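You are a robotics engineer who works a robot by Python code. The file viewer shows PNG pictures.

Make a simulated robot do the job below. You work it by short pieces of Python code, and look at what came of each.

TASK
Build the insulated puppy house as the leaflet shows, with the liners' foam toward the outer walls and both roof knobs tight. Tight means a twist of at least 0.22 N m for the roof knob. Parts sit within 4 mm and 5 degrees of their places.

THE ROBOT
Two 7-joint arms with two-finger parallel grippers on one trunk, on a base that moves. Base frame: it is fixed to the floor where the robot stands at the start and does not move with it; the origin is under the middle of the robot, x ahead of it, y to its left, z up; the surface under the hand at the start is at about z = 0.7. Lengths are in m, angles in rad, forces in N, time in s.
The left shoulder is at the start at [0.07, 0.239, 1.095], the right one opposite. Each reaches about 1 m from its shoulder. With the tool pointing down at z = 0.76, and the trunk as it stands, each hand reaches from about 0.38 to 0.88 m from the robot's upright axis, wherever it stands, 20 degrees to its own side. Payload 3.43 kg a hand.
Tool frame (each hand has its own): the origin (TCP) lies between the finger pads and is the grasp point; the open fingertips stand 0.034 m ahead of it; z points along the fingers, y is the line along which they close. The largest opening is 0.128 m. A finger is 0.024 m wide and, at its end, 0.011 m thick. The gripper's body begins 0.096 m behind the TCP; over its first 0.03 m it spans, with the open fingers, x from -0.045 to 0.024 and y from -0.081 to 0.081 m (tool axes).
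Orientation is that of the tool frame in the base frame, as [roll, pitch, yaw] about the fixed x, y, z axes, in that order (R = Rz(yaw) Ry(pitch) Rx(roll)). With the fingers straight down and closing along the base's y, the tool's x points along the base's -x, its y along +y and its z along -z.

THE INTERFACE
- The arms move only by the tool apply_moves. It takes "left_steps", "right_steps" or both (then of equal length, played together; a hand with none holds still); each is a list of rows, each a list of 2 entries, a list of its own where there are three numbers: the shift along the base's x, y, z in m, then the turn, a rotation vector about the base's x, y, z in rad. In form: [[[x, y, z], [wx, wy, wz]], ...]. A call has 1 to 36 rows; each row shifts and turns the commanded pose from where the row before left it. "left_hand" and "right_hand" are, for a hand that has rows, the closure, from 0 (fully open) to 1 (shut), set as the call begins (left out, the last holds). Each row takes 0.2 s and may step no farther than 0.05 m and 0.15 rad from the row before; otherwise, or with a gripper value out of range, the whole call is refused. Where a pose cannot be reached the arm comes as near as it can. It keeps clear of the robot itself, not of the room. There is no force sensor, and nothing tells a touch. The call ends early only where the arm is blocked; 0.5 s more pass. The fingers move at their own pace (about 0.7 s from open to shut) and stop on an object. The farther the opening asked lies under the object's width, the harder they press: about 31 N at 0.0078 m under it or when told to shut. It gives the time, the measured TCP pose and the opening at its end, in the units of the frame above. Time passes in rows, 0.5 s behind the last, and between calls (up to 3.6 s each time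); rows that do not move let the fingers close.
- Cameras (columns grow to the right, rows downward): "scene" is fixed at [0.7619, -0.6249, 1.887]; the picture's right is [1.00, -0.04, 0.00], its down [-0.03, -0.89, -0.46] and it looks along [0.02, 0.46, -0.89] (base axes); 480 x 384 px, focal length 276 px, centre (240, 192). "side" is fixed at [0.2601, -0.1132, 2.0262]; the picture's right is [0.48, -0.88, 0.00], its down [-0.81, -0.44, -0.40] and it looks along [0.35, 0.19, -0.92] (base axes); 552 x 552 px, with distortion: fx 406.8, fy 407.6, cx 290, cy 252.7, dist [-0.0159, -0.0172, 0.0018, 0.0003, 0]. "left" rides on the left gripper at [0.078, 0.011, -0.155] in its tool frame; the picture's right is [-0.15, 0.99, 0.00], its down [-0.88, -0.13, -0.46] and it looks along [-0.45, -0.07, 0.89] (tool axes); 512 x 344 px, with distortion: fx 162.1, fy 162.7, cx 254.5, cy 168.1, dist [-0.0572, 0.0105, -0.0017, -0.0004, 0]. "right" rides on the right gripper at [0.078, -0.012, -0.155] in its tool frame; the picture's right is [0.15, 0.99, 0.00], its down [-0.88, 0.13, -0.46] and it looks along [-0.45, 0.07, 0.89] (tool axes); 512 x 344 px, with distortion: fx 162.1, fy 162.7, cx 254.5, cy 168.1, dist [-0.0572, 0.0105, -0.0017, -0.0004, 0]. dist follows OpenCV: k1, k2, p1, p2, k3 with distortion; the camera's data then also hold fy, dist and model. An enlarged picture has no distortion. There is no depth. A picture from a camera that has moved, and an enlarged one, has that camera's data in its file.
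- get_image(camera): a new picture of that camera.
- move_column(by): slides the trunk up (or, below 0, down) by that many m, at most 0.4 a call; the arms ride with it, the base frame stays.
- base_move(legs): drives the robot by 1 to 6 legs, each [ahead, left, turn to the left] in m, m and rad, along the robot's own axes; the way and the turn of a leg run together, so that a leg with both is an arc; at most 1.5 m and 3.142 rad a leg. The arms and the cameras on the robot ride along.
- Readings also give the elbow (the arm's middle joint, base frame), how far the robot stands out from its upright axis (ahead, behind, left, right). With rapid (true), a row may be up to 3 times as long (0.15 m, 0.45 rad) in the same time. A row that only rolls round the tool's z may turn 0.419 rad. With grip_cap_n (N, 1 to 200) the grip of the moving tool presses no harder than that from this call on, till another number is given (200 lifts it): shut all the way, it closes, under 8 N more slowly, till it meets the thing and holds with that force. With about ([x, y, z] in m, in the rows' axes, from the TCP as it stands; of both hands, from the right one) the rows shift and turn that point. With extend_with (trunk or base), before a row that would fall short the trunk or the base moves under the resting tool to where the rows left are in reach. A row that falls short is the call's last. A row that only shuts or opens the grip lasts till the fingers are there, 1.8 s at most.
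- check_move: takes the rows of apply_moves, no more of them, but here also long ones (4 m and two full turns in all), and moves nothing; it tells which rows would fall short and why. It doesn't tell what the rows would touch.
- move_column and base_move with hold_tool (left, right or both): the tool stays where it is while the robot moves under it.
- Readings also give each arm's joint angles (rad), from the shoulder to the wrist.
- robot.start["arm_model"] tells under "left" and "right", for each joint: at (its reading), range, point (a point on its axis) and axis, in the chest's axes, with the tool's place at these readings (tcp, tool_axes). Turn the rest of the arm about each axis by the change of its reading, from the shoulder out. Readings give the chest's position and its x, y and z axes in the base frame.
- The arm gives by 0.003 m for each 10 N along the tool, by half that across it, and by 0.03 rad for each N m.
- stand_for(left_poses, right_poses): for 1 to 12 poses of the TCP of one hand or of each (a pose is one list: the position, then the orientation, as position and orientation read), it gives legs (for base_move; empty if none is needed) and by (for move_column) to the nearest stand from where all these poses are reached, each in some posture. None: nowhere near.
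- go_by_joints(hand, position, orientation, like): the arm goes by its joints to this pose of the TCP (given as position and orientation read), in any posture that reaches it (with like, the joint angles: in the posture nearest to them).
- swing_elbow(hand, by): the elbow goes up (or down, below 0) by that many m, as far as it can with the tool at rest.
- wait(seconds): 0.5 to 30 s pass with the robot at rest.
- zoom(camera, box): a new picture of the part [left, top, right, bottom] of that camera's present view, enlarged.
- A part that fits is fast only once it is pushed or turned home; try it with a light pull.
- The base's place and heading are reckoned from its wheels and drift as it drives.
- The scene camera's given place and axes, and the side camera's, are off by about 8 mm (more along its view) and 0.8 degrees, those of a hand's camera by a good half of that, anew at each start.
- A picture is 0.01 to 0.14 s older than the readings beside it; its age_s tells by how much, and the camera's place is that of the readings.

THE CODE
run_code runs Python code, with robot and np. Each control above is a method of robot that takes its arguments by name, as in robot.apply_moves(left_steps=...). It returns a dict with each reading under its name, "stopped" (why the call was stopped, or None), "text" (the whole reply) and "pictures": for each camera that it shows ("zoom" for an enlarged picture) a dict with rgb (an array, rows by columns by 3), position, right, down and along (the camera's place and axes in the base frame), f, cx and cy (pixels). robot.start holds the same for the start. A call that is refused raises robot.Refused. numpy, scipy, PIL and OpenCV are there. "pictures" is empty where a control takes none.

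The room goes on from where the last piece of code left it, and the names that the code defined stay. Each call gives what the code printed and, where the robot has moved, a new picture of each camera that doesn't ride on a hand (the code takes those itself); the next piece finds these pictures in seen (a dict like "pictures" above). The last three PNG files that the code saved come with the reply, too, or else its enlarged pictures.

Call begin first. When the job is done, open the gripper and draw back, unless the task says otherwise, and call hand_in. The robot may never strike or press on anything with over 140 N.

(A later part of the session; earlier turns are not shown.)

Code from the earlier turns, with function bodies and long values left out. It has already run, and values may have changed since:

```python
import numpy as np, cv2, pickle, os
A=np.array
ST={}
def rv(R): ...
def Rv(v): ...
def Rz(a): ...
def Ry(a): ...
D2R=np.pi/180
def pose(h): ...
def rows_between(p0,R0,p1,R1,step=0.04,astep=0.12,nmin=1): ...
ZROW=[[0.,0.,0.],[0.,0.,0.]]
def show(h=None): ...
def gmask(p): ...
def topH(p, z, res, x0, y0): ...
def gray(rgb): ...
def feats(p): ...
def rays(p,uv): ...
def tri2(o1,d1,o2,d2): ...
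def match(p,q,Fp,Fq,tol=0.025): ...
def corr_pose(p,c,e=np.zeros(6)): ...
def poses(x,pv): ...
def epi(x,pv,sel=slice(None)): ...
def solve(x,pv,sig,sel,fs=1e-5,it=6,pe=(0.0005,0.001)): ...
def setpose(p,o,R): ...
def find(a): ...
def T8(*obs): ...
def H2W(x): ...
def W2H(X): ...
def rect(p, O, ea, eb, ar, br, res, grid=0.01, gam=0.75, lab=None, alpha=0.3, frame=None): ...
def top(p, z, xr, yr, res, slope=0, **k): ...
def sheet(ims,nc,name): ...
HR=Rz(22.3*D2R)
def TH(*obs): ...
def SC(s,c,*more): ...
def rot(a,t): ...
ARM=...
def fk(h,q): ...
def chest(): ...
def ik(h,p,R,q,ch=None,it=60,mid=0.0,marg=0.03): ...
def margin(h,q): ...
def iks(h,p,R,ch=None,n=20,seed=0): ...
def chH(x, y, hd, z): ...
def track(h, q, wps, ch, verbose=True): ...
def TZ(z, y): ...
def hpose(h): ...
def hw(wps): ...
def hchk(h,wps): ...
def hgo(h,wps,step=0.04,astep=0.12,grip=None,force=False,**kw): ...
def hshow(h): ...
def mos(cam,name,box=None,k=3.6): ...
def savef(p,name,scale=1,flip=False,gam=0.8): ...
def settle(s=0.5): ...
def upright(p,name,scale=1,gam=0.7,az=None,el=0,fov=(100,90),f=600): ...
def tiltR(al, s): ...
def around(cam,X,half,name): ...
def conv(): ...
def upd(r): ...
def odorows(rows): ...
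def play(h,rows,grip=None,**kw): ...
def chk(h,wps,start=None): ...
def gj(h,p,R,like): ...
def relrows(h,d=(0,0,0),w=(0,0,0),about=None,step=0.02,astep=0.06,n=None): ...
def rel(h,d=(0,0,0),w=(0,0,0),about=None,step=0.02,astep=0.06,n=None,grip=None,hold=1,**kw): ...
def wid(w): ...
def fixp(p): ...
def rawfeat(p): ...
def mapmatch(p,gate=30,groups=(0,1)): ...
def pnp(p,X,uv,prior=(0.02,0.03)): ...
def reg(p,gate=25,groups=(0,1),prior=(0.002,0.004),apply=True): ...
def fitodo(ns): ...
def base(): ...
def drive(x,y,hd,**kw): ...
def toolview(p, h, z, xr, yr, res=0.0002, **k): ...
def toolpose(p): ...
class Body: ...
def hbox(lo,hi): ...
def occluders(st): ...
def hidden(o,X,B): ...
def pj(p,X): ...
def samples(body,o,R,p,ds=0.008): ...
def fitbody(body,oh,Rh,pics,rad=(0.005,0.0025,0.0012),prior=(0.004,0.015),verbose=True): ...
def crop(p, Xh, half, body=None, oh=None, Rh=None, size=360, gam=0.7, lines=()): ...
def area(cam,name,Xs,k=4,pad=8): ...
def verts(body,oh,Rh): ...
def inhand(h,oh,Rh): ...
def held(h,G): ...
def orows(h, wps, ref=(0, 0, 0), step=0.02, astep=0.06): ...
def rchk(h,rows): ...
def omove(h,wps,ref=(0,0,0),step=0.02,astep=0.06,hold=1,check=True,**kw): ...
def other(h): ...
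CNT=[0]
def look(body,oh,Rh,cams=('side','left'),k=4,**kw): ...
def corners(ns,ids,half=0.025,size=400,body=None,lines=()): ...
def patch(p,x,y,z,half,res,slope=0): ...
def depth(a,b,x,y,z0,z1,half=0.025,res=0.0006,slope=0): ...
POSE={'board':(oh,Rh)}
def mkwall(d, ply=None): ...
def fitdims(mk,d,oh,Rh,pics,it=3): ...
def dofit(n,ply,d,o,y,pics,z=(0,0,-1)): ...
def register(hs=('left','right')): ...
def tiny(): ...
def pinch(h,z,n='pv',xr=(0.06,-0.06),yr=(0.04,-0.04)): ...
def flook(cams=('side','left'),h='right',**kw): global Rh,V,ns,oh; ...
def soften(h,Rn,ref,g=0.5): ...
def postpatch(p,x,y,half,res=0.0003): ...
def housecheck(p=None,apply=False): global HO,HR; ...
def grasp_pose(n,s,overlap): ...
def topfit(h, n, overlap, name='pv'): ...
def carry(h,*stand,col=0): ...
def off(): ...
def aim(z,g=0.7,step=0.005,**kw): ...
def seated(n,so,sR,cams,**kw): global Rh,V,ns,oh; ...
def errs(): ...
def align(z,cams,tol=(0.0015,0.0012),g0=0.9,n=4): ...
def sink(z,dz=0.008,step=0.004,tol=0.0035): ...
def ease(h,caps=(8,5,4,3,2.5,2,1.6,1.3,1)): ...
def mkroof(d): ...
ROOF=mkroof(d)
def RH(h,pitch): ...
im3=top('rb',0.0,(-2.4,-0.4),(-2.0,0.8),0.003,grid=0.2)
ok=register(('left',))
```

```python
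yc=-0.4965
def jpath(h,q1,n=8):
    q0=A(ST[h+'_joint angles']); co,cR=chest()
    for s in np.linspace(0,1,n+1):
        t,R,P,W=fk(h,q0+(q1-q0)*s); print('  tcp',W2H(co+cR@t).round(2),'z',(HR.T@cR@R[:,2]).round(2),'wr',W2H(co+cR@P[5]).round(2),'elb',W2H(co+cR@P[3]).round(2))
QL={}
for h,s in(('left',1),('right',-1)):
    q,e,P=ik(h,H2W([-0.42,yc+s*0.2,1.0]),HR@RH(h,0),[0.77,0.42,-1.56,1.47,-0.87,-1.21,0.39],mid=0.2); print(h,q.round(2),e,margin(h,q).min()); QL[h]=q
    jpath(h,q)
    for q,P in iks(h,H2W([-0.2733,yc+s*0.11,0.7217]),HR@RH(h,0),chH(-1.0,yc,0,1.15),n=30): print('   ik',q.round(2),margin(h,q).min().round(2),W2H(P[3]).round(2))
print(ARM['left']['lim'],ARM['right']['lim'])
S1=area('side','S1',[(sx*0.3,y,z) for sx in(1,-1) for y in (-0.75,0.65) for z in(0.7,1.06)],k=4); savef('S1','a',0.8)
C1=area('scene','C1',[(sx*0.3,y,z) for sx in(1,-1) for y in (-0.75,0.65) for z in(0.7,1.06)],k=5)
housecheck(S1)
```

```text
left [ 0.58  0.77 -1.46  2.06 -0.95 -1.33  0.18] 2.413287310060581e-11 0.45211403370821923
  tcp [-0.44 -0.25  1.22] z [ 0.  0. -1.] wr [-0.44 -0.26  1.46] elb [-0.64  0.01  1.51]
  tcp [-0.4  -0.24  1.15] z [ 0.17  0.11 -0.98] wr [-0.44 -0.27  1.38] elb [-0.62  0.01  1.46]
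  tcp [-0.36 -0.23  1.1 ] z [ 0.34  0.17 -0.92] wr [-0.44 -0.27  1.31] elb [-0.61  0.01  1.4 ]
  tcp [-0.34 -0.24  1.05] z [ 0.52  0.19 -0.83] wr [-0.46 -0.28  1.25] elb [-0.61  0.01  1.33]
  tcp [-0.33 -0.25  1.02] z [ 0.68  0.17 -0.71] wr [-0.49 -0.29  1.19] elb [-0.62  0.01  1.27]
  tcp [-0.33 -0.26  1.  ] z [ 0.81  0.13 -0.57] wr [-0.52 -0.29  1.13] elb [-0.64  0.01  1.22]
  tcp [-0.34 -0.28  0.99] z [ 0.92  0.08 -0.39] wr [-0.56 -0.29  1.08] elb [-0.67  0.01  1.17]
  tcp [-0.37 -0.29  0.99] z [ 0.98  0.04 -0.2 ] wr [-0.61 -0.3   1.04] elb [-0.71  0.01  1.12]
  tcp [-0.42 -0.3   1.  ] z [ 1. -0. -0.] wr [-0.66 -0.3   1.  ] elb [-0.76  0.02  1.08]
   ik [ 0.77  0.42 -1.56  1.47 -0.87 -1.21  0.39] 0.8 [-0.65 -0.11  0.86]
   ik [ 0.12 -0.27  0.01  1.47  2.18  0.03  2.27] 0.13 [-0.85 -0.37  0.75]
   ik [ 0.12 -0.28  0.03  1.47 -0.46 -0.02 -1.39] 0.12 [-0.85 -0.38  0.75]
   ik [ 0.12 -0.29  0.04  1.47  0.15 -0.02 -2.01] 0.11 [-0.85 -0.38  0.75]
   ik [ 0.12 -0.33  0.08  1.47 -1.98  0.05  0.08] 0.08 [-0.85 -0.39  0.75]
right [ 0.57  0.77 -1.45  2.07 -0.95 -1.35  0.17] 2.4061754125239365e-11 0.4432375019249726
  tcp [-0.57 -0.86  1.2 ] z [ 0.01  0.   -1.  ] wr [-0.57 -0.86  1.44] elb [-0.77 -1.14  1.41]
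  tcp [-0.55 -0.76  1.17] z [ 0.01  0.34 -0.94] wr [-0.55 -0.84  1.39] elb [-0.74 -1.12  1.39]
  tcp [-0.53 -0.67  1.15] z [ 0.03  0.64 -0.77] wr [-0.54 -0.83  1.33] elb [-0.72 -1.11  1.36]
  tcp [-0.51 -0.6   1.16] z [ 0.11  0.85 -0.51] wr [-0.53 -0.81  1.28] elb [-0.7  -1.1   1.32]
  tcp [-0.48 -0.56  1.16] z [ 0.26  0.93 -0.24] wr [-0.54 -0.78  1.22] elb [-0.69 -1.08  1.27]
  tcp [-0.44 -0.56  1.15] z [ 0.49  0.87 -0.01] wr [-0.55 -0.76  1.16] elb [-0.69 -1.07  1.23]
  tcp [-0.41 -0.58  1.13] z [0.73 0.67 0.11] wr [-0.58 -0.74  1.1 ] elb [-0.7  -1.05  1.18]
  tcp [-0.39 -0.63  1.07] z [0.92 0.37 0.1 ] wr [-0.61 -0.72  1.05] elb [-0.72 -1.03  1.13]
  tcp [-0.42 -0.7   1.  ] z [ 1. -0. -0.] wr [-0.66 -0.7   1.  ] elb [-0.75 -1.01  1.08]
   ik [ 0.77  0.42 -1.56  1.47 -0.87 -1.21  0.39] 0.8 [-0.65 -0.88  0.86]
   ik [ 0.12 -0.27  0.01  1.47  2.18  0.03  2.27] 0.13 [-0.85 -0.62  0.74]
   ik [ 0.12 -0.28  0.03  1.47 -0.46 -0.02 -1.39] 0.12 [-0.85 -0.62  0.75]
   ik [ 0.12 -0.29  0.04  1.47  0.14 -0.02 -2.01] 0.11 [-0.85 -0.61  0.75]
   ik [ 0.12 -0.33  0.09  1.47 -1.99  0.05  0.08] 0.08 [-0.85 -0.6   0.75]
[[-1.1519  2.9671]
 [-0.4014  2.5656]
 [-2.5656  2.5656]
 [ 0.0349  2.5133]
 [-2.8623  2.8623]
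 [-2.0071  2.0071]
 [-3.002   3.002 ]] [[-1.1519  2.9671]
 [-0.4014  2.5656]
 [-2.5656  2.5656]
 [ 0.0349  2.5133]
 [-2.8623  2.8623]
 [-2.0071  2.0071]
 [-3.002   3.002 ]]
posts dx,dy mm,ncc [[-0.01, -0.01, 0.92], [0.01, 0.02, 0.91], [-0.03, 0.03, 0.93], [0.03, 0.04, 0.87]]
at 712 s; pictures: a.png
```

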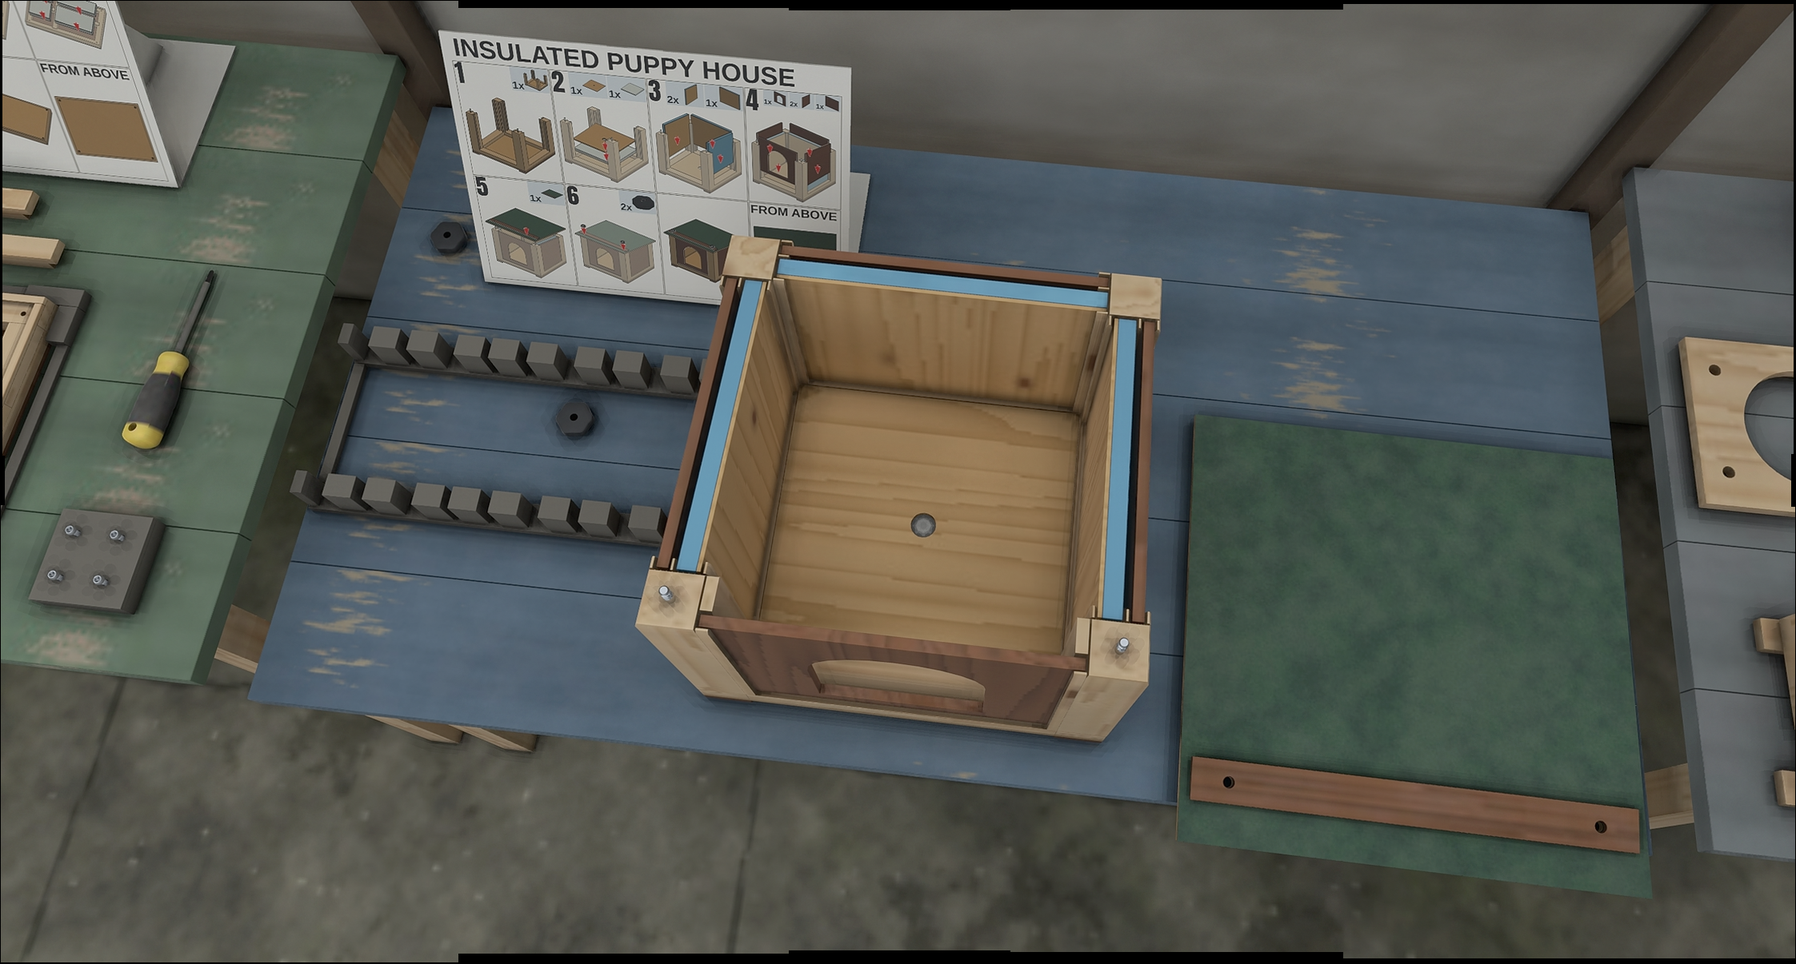

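```python
rel('left',(-0.04,0,0.0),step=0.04)
gj('left',[-0.45,yc+0.2,1.0],RH('left',0),QL['left'])
gj('right',[-0.45,yc-0.2,1.0],RH('right',0),QL['right'])
settle()
ims=[]
for h in('left','right'):
    p=mos(h,h[0]+'x'); reg(p,gate=8); ims.append(cv2.resize((255*(p['rgb']/255.)**0.8).astype(np.uint8),None,fx=0.5,fy=0.5,interpolation=cv2.INTER_AREA))
sheet(ims,2,'a')
```

```text
left H [-0.4506 -0.2964  1.0003] z [ 1.      0.0034 -0.0012] y [ 0.0012 -0.002   1.    ] w 0.128 q [ 0.49  0.78 -1.42  2.13 -1.   -1.35  0.14] elb [-0.783  0.019  1.075]
right H [-0.4494 -0.6959  0.9998] z [1.     0.003  0.0008] y [ 0.0008  0.002  -1.    ] w 0.1281 q [ 0.47  0.78 -1.4   2.13 -1.01 -1.35  0.13] elb [-0.776 -1.014  1.066]
reg lx n 10 inl [(0, 7, 9), (1, 1, 1)] d mm [-1.4  2.7  0.5] mrad [1.5 0.8 1.2] sd [1.3 1.4 1.2 2.6 1.9 1.9]
reg rx n 8 inl [(0, 0, 8), (1, 0, 0)] d mm [-0.  -0.  -0.1] mrad [-0.   0.2 -0.1] sd [2.  1.9 1.9 3.9 3.6 3.5]
at 725 s; pictures: scene, side, a.png
```

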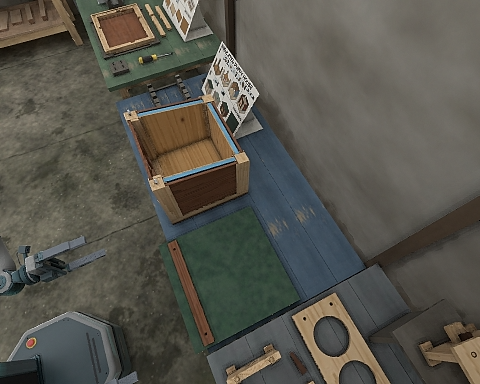

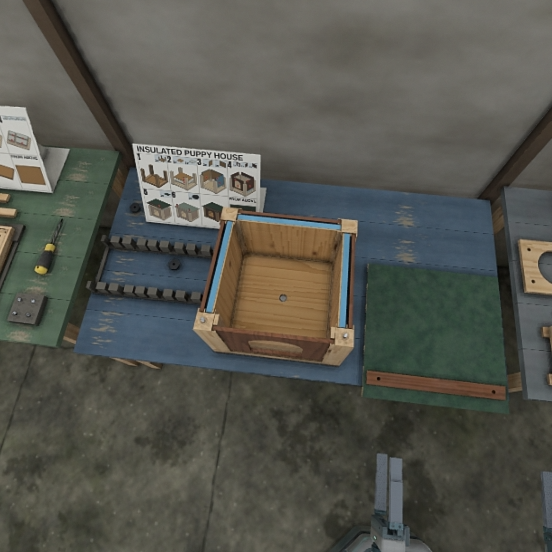

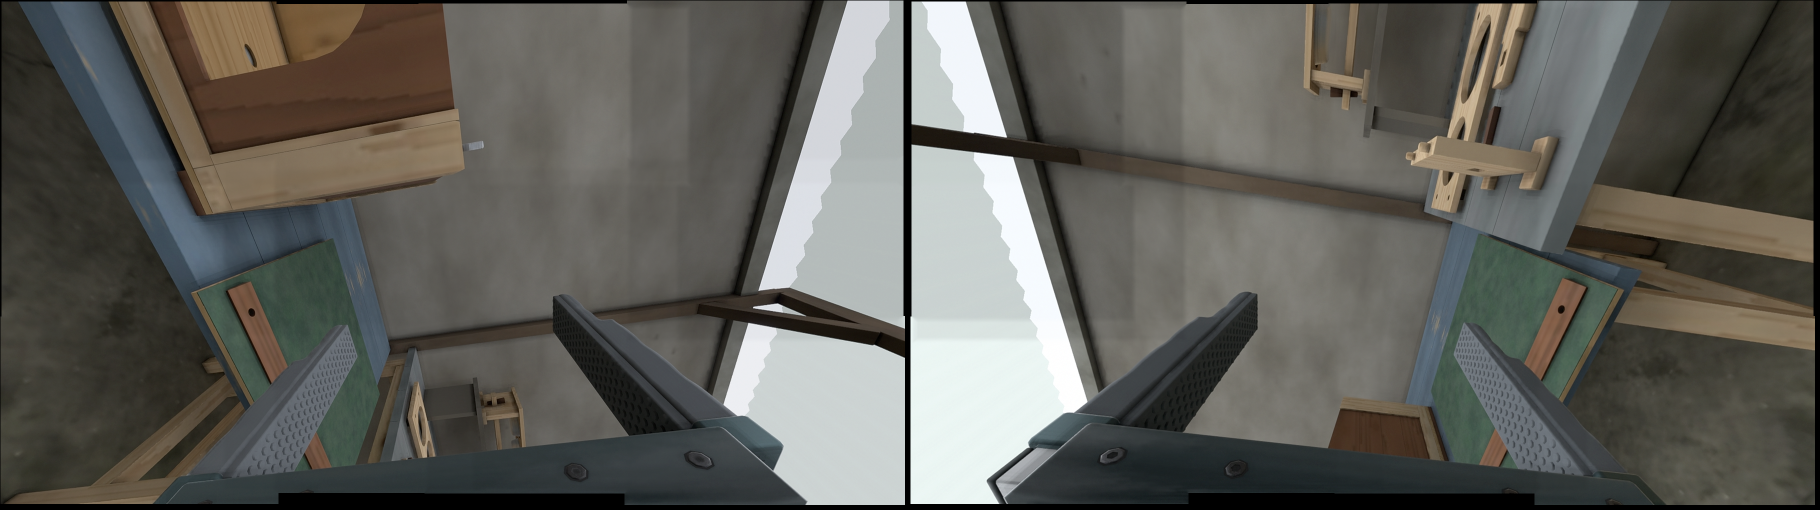

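```python
src='''
HS=('left','right')
def play2(L,R_,grip=None,**kw):
    n=max(len(L),len(R_)); L=L+[ZROW]*(n-len(L)); R_=R_+[ZROW]*(n-len(R_))
    for i in range(0,n,36):
        a=dict(left_steps=odorows(L[i:i+36]),right_steps=odorows(R_[i:i+36]))
        if grip is not None: a['left_hand']=a['right_hand']=float(grip)
        r=upd(robot.apply_moves(**a,**kw))
        if r.get('stopped'): print(r['text']); raise RuntimeError('stopped')
    return r
def chk2(L,R_):
    def one(rows):
        k=int(np.ceil(len(rows)/30)); rr=[]
        for i in range(0,len(rows),k):
            d=np.sum([r[0] for r in rows[i:i+k]],0); R=np.eye(3)
            for r in rows[i:i+k]: R=Rv(r[1])@R
            rr.append([d,rv(R)])
        return odorows(rr)
    t=robot.check_move(left_steps=one(L),right_steps=one(R_))['text']
    if 'short' in t: print('NOT MOVED',t); raise RuntimeError('short')
def go2(T,step=0.03,astep=0.08,grip=None,hold=1,**kw):
    n=max(len(rows_between(*pose(h),H2W(T[h][0]),HR@T[h][1],step,astep)) for h in HS)
    L,R_=[rows_between(*pose(h),H2W(T[h][0]),HR@T[h][1],step,astep,n) for h in HS]; chk2(L,R_)
    return play2(L+[ZROW]*hold,R_,grip,**kw)
def rel2(d=(0,0,0),w=(0,0,0),about=None,step=0.01,astep=0.03,grip=None,hold=1,check=True,**kw):
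    if about is None: about=(hpose('left')[0]+hpose('right')[0])/2
    n=max(len(relrows(h,d,w,about,step,astep)) for h in HS); L,R_=[relrows(h,d,w,about,n=n) for h in HS]
    if check: chk2(L,R_)
    ex={h:(hpose(h)[0]+HR.T@np.sum([r[0] for r in rows],0),Rv(w)@hpose(h)[1]) for h,rows in zip(HS,(L,R_))}
    r=play2(L+[ZROW]*hold,R_,grip,**kw)
    for h in HS:
        p,R=hpose(h); print(h[0],p.round(4),'pitch %.2f'%(-np.arcsin(R[2,2])/D2R),'lag mm',((p-ex[h][0])*1000).round(1),'mrad',(rv(R@ex[h][1].T)*1000).round(1),'w',ST[h+'_grip_width'])
    return r
def both(name='a',sc=0.5,box=None):
    ims=[];ns=[]
    for h in HS:
        CNT[0]+=1; n='%s%d'%(h[:2],CNT[0]); p=mos(h,n,box=box); ns.append(n); im=(255*(p['rgb']/255.)**0.75).astype(np.uint8)
        ims.append(cv2.resize(np.rot90(im,1 if h=='left' else -1),None,fx=sc,fy=sc,interpolation=cv2.INTER_AREA))
    sheet(ims,2,name); return ns
'''
open('two.py','w').write(src); exec(src)
upd(robot.move_column(by=-0.207))
go2({h:([-0.38,yc+s*0.11,0.7217],RH(h,0)) for h,s in(('left',1),('right',-1))},grip=wid(0.05))
settle()
for h in HS: hshow(h)
print(W2H(ST['chest position']))
ns=both('a',0.5)
```

```text
left H [-0.3779 -0.3853  0.7216] z [ 1.     -0.0036 -0.0012] y [0.0012 0.005  1.    ] w 0.0504 q [ 0.53  0.5  -1.42  1.74 -1.03 -1.26  0.22] elb [-0.734 -0.084  0.814]
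right H [-0.3773 -0.6069  0.7204] z [ 1.     -0.004   0.0008] y [ 0.0008 -0.     -1.    ] w 0.05 q [ 0.52  0.49 -1.41  1.74 -1.03 -1.28  0.21] elb [-0.729 -0.911  0.812]
[-0.9993 -0.4999  1.1512]
at 731 s; pictures: scene, side, a.png
```

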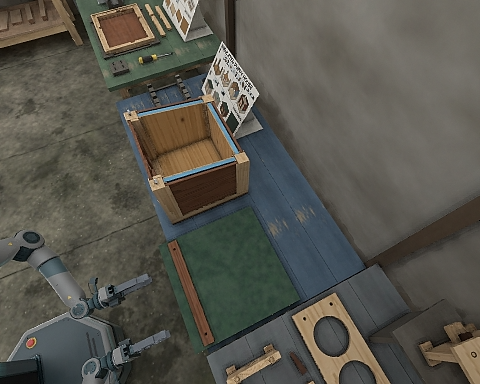

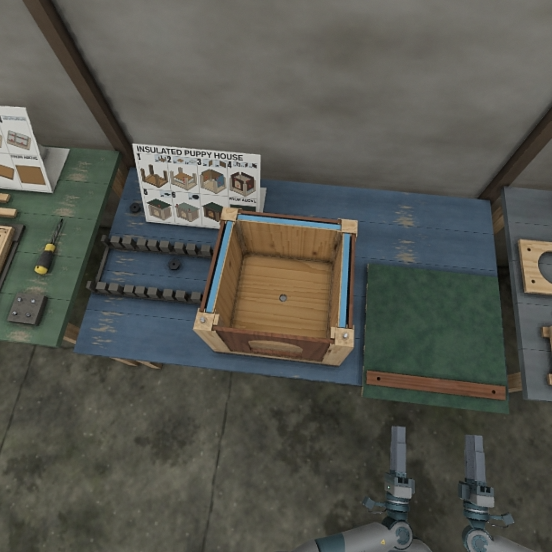

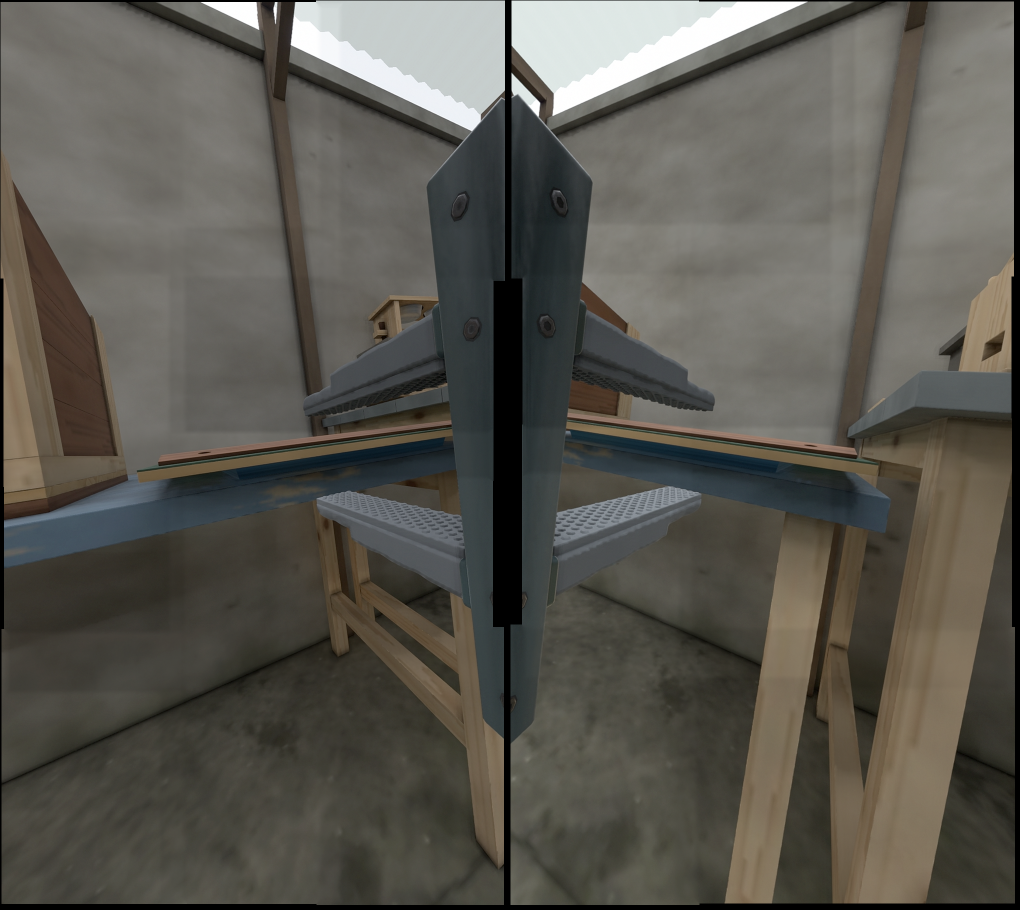

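```python
oh,Rh=POSE['roof']
oh,Rh=fitbody(ROOF,oh,Rh,['S1','C1'],rad=(0.0025,0.0012)); print(oh.round(4),rv(Rh).round(4))
go2({h:([-0.325,yc+s*0.11,0.7217],RH(h,0)) for h,s in(('left',1),('right',-1))},grip=wid(0.021))
settle()
for h in HS: hshow(h)
ns=both('a',0.5)
o2,R2=fitbody(ROOF,oh,Rh,ns,rad=(0.004,0.0025,0.0012)); print(o2.round(4),rv(R2).round(4))
ims=[crop(n,[-0.275,yc+s*0.11,0.7217],0.04,ROOF,oh,Rh,size=480) for n,s in zip(ns,(1,-1))]+[crop(n,[-0.275,yc+s*0.21,0.7217],0.04,ROOF,oh,Rh,size=480) for n,s in zip(ns,(1,-1))]
sheet(ims,2,'a')
```

```text
fit [('S1', 460, 437, 0.38), ('C1', 345, 345, 0.21)] d mm [-0.5 -0.  -0.1] mrad [ 1.  -1.2 -0.5] sd [0.1 0.1 0.3 1.1 1.2 0.3]
[-0.2758 -0.4965  0.7171] [-0.0004  0.0016 -0.0017]
left H [-0.3261 -0.3854  0.721 ] z [1.     0.0034 0.0038] y [-0.0038 -0.003   1.    ] w 0.0216 q [ 0.6   0.46 -1.4   1.61 -0.99 -1.19  0.25] elb [-0.709 -0.098  0.828]
right H [-0.3262 -0.6082  0.7237] z [ 1.     -0.004  -0.0012] y [-0.0012  0.     -1.    ] w 0.0212 q [ 0.59  0.46 -1.39  1.62 -0.98 -1.21  0.24] elb [-0.701 -0.898  0.822]
fit [('le172', 84, 77, 0.27), ('ri173', 103, 78, 0.25)] d mm [3.2 0.3 0.1] mrad [ 3.6 23.1 -9.3] sd [1.  0.5 0.1 0.8 1.7 5.8]
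[-0.2726 -0.4962  0.7172] [ 0.0032  0.0247 -0.011 ]
at 733 s; pictures: scene, side, a.png
```

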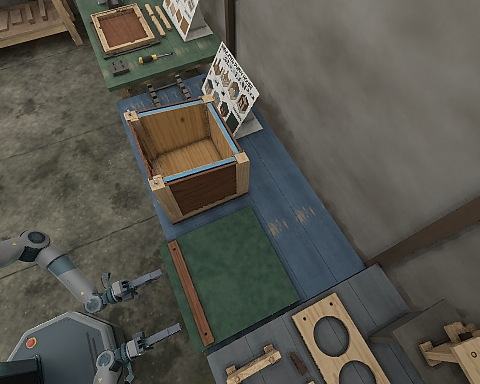

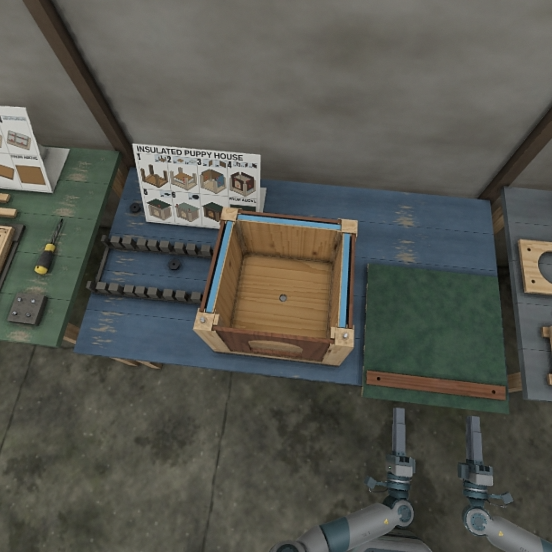

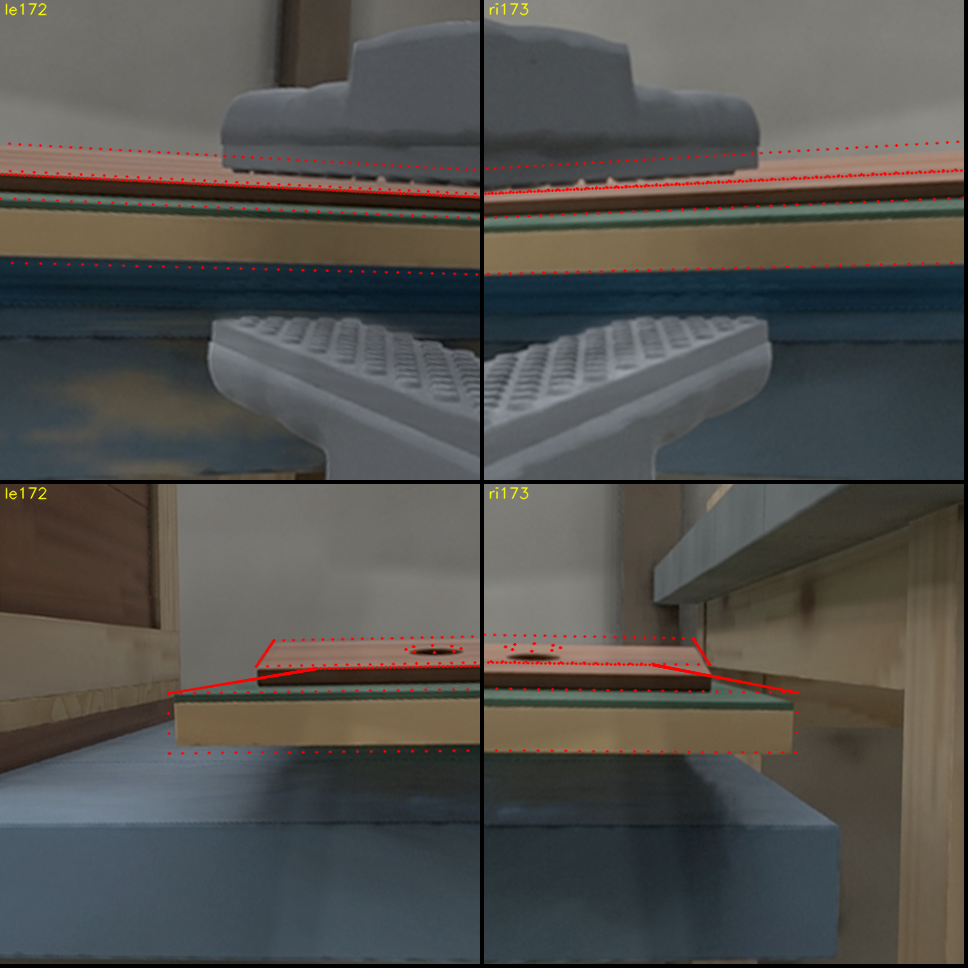

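```python
POSE['roof']=(oh,Rh)
go2({h:([-0.30,yc+s*0.11,0.7219],RH(h,0)) for h,s in(('left',1),('right',-1))},step=0.013)
for h in HS: hshow(h)
go2({h:([-0.275,yc+s*0.11,0.7219],RH(h,0)) for h,s in(('left',1),('right',-1))},step=0.01)
settle()
for h in HS: hshow(h)
ns=both('a',0.5)
S=area('side','s2',[(-0.33,-0.25,0.72),(-0.18,-0.75,0.72),(-0.33,-0.75,0.72),(-0.18,-0.25,0.72)],k=5)
ims=[crop(n,[-0.26,yc+s*0.11,0.7217],0.04,None,oh,Rh,size=480) for n,s in zip(ns,(1,-1))]+[top('s2',0.738,(-0.30,-0.2),(yc+s*0.11-0.05,yc+s*0.11+0.05),0.00021) for s in(1,-1)]
sheet(ims,2,'a')
```

```text
left H [-0.3004 -0.3895  0.7237] z [ 1.     -0.0036  0.0008] y [-0.0008  0.007   1.    ] w 0.0216 q [ 0.63  0.43 -1.38  1.54 -0.97 -1.14  0.28] elb [-0.697 -0.108  0.827]
right H [-0.3007 -0.606   0.7209] z [ 1.      0.002  -0.0012] y [-0.0012 -0.     -1.    ] w 0.0212 q [ 0.62  0.44 -1.38  1.55 -0.97 -1.15  0.27] elb [-0.693 -0.888  0.829]
left H [-0.2751 -0.3862  0.7219] z [ 1.     -0.0036 -0.0052] y [ 0.0052 -0.008   1.    ] w 0.0216 q [ 0.65  0.41 -1.37  1.47 -0.96 -1.09  0.29] elb [-0.686 -0.116  0.836]
right H [-0.2766 -0.6063  0.7218] z [ 1.      0.002  -0.0012] y [-0.0012  0.002  -1.    ] w 0.0212 q [ 0.65  0.42 -1.36  1.48 -0.96 -1.11  0.29] elb [-0.683 -0.881  0.832]
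at 735 s; pictures: scene, side, a.png
```

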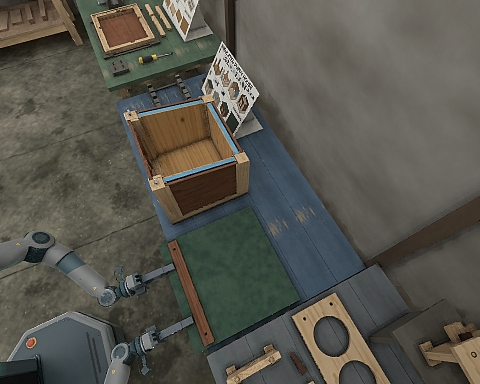

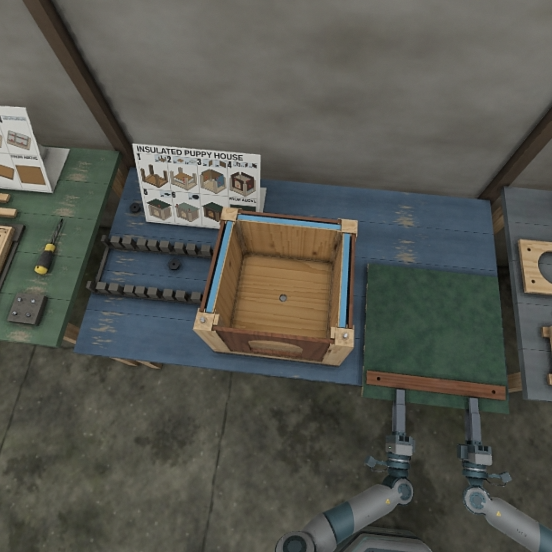

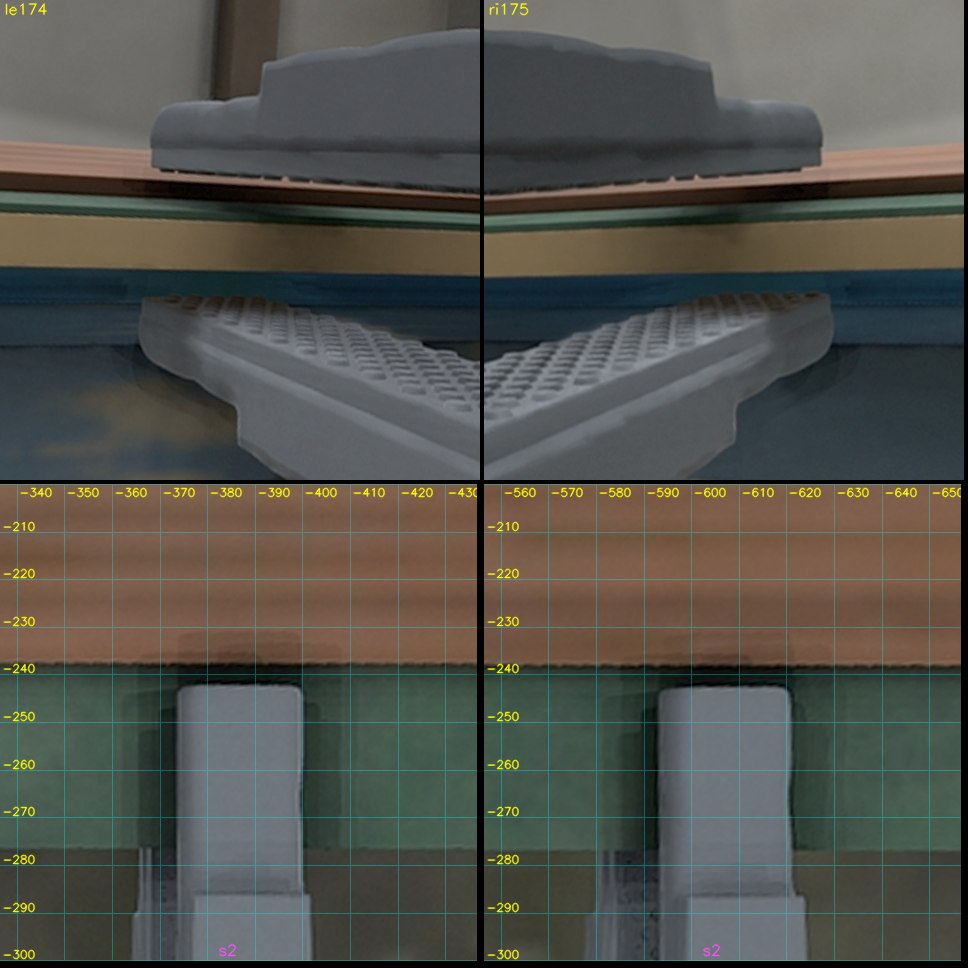

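```python
T={h:(hpose(h)[0]+A([0.0027,0,0]),RH(h,0)) for h in HS}
for h in HS: T[h][0][2]=0.7216
T['left']=(T['left'][0],Rv(0.7*rv(RH('left',0)@hpose('left')[1].T))@hpose('left')[1])
go2(T); settle()
for h in HS: hshow(h)
ns=both('a',0.5)
S=area('side','s2',[(-0.33,-0.25,0.72),(-0.18,-0.75,0.72),(-0.33,-0.75,0.72),(-0.18,-0.25,0.72)],k=5)
ims=[crop(n,[-0.26,yc+s*0.11,0.7217],0.04,None,oh,Rh,size=480) for n,s in zip(ns,(1,-1))]+[top('s2',0.738,(-0.30,-0.2),(yc+s*0.11-0.05,yc+s*0.11+0.05),0.00021) for s in(1,-1)]
sheet(ims,2,'a')
```

```text
left H [-0.2719 -0.3863  0.7194] z [1.     0.0044 0.0018] y [-0.0018 -0.003   1.    ] w 0.0216 q [ 0.65  0.4  -1.36  1.45 -0.97 -1.09  0.3 ] elb [-0.688 -0.12   0.833]
right H [-0.2726 -0.6062  0.7206] z [ 1.      0.002  -0.0012] y [-0.0012 -0.     -1.    ] w 0.0212 q [ 0.65  0.41 -1.36  1.47 -0.96 -1.1   0.3 ] elb [-0.679 -0.879  0.831]
at 737 s; pictures: scene, side, a.png
```

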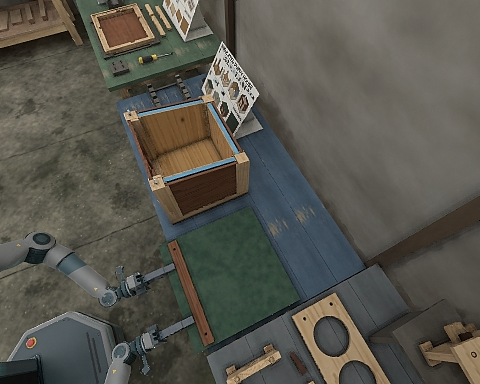

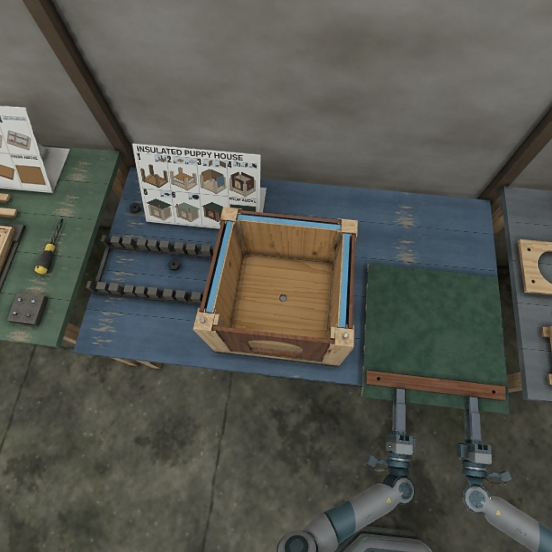

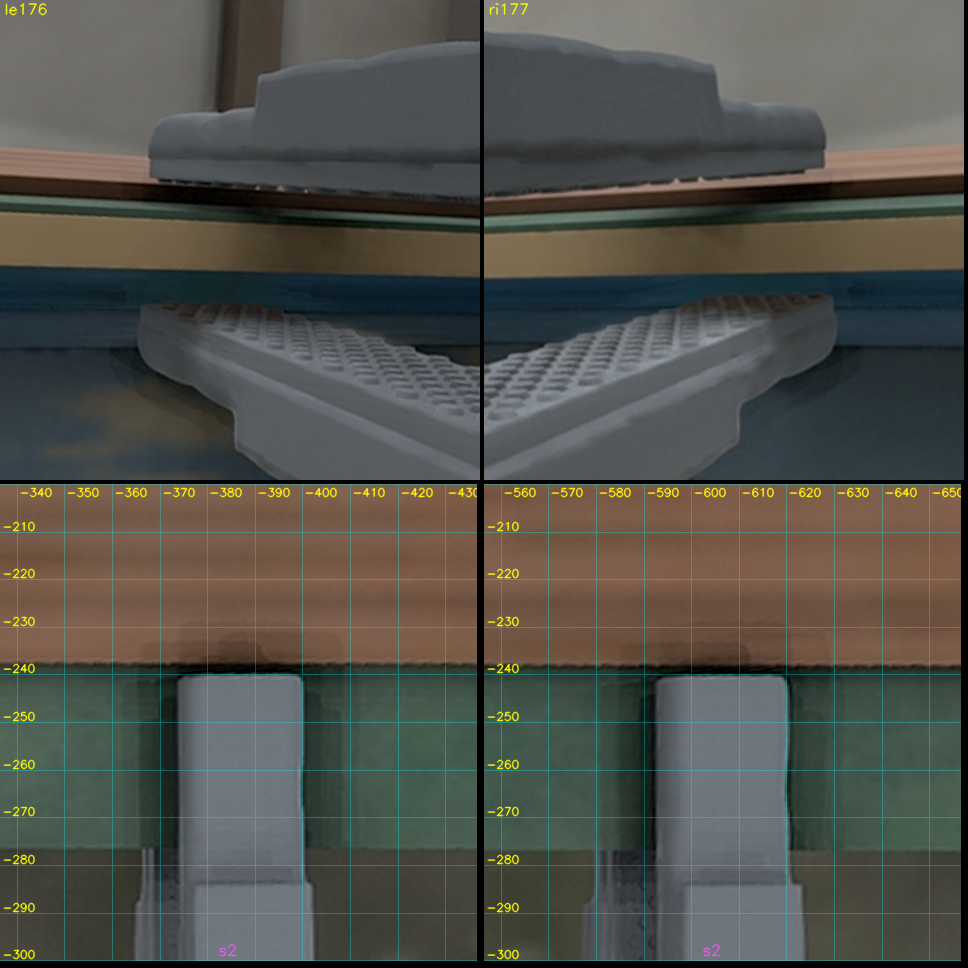

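```python
play2([ZROW]*3,[ZROW]*3,grip=1.0); settle()
for h in HS: hshow(h)
G0={h:hpose(h) for h in HS}
for i in range(3):
    rel2((0,0.002,0.008))
settle()
for h in HS: hshow(h)
oh,Rh=POSE['roof']; oh=oh+A([0,0.006,0.022]); Rh=Ry(0.03)@Rh
oh,Rh,ns=look(ROOF,oh,Rh,('side','scene'),rad=(0.01,0.005,0.0025,0.0012),prior=(0.004,0.04)); print(oh.round(4),rv(Rh).round(4))
both('a',0.5)
```

```text
left H [-0.2714 -0.3861  0.722 ] z [1.     0.0064 0.0018] y [-0.0018 -0.001   1.    ] w 0.0088 q [ 0.66  0.4  -1.36  1.46 -0.96 -1.09  0.3 ] elb [-0.681 -0.118  0.832]
right H [-0.2735 -0.6062  0.7222] z [ 1.      0.002  -0.0012] y [-0.0012 -0.     -1.    ] w 0.0085 q [ 0.65  0.41 -1.36  1.47 -0.96 -1.1   0.29] elb [-0.679 -0.878  0.832]
l [-0.2737 -0.3853  0.7279] pitch 0.64 lag mm [-2.3 -1.3 -2.1] mrad [-0.1 13.  -4. ] w 0.0088
r [-0.2732 -0.6037  0.7268] pitch 0.81 lag mm [ 0.3  0.5 -3.4] mrad [ 1. 13. -1.] w 0.0085
l [-0.2712 -0.3822  0.7349] pitch 1.67 lag mm [ 2.5  1.2 -1. ] mrad [-1.1 18.   5. ] w 0.0088
r [-0.2715 -0.6     0.737 ] pitch 1.73 lag mm [1.7 1.7 2.2] mrad [-0. 16.  3.] w 0.0085
l [-0.2719 -0.3802  0.7417] pitch 2.30 lag mm [-0.7  0.  -1.2] mrad [-2.1 11.  -0. ] w 0.0093
r [-0.2728 -0.5989  0.7436] pitch 2.30 lag mm [-1.3 -0.9 -1.4] mrad [-7. 10. -1.] w 0.0086
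left H [-0.2719 -0.3802  0.742 ] z [ 0.9992  0.0073 -0.0382] y [0.0382 0.0023 0.9993] w 0.0093 q [ 0.68  0.44 -1.36  1.56 -0.86 -1.11  0.21] elb [-0.68  -0.1    0.847]
right H [-0.2727 -0.5988  0.7439] z [ 0.9992  0.0027 -0.0402] y [-0.0402 -0.0061 -0.9992] w 0.0086 q [ 0.68  0.43 -1.35  1.56 -0.86 -1.13  0.19] elb [-0.671 -0.889  0.845]
fit [('si178', 434, 384, 0.22), ('sc179', 385, 385, 0.17)] d mm [-0.1 -0.1 -1.1] mrad [-3.7 15.1  2.2] sd [0.1 0.1 0.3 1.1 1.1 0.3]
[-0.2759 -0.4906  0.738 ] [-0.0041  0.0467  0.0004]
at 741 s; pictures: scene, side, a.png
```

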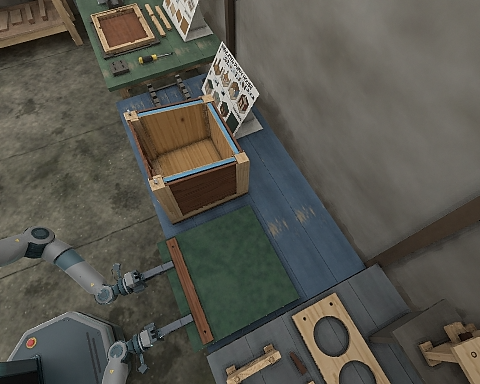

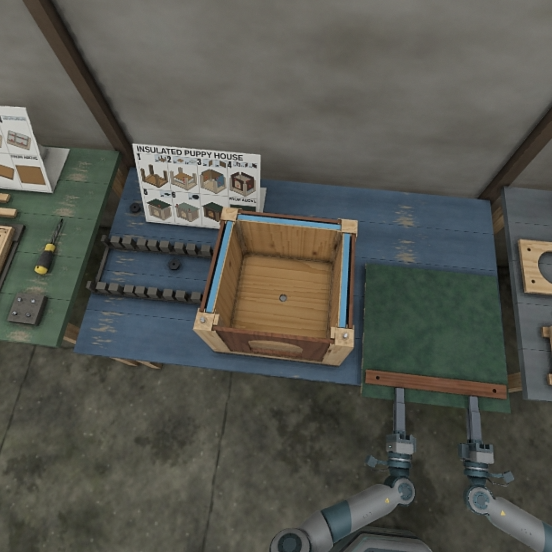

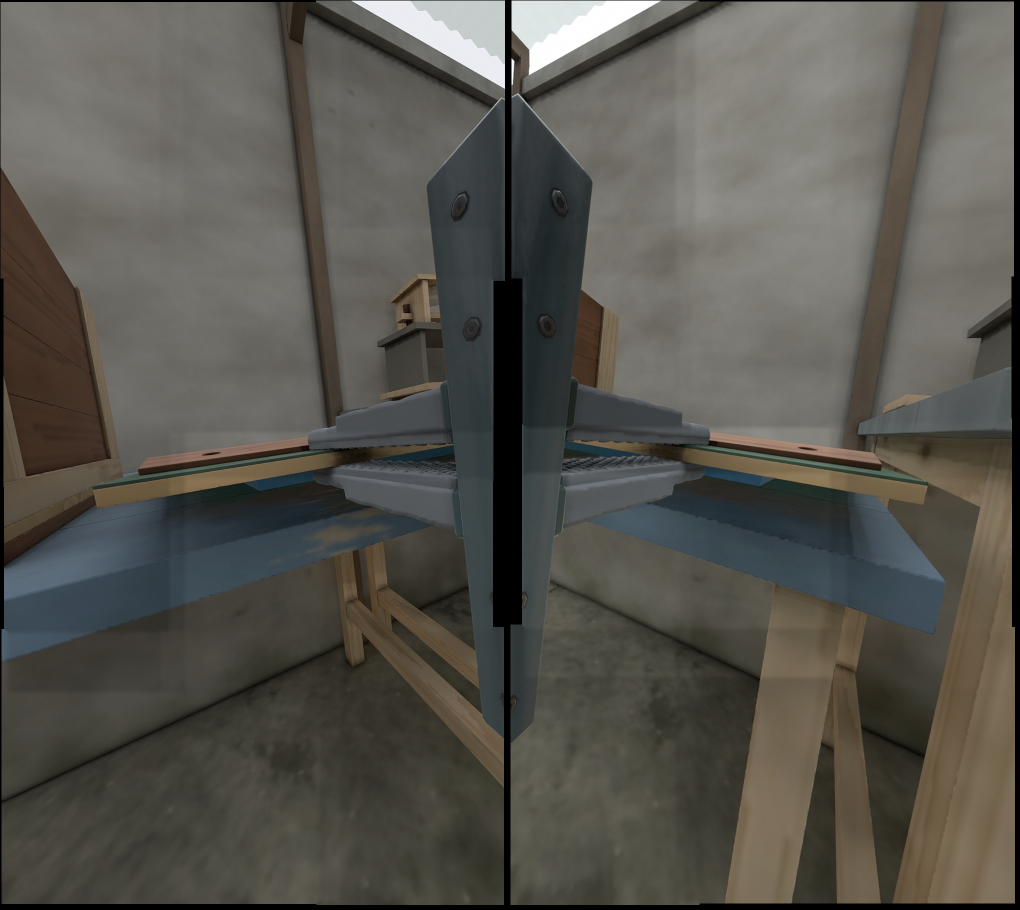

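```python
for i in range(2):
    rel2((0,0.004,0.008))
settle()
oh=oh+A([0,0.008,0.016])
oh,Rh,ns=look(ROOF,oh,Rh,('side','scene'),rad=(0.008,0.005,0.0025,0.0012),prior=(0.004,0.03)); print(oh.round(4),rv(Rh).round(4))
for h in HS: hshow(h)
settle(4)
oh,Rh,ns=look(ROOF,oh,Rh,('side','scene'),rad=(0.005,0.0025,0.0012),prior=(0.004,0.03)); print(oh.round(4),rv(Rh).round(4))
for h in HS: hshow(h)
ns=both('a',0.5)
ims=[crop(n,hpose(h)[0]+A([0.01,0,0]),0.04,None,oh,Rh,size=480) for n,h in zip(ns,HS)]
sheet(ims,2,'a')
```

```text
l [-0.2728 -0.3772  0.7495] pitch 2.19 lag mm [-0.9 -1.  -0.5] mrad [ 0. -0. -3.] w 0.0093
r [-0.2727 -0.5969  0.7517] pitch 2.25 lag mm [ 0.1 -2.1 -0.2] mrad [ 0. -1. -2.] w 0.0086
l [-0.2721 -0.3735  0.7591] pitch 2.13 lag mm [ 0.7 -0.4  1.6] mrad [-4. -1.  4.] w 0.0094
r [-0.2714 -0.5907  0.7595] pitch 2.30 lag mm [ 1.3  2.2 -0.2] mrad [-0.  1.  2.] w 0.0086
fit [('si182', 433, 356, 0.35), ('sc183', 386, 335, 0.34)] d mm [ 0.4  0.1 -1.7] mrad [ -8.1 -20.6  -0.5] sd [0.1 0.1 0.3 1.2 1.4 0.3]
[-0.2756 -0.4825  0.7522] [-0.0122  0.0261 -0.0004]
left H [-0.2722 -0.3733  0.7589] z [ 0.9993  0.0081 -0.0372] y [0.0371 0.0063 0.9993] w 0.0094 q [ 0.69  0.47 -1.34  1.6  -0.83 -1.11  0.18] elb [-0.685 -0.089  0.852]
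right H [-0.2715 -0.5905  0.7595] z [ 0.9991  0.0028 -0.0412] y [-0.0412 -0.0051 -0.9991] w 0.0086 q [ 0.69  0.42 -1.34  1.6  -0.83 -1.14  0.14] elb [-0.669 -0.885  0.844]
fit [('si184', 433, 391, 0.22), ('sc185', 387, 387, 0.18)] d mm [-0.4 -0.1  1.3] mrad [ 5.1 23.1  0.5] sd [0.1 0.1 0.3 1.1 1.1 0.3]
[-0.276  -0.4826  0.7536] [-0.0072  0.0491  0.0004]
left H [-0.2723 -0.3734  0.7588] z [ 0.9993  0.0081 -0.0372] y [0.0371 0.0063 0.9993] w 0.0094 q [ 0.69  0.47 -1.34  1.6  -0.83 -1.11  0.18] elb [-0.685 -0.089  0.852]
right H [-0.2714 -0.5905  0.7595] z [ 0.9991  0.0028 -0.0412] y [-0.0412 -0.0051 -0.9991] w 0.0087 q [ 0.69  0.42 -1.34  1.6  -0.83 -1.14  0.14] elb [-0.669 -0.885  0.844]
at 747 s; pictures: scene, side, a.png
```

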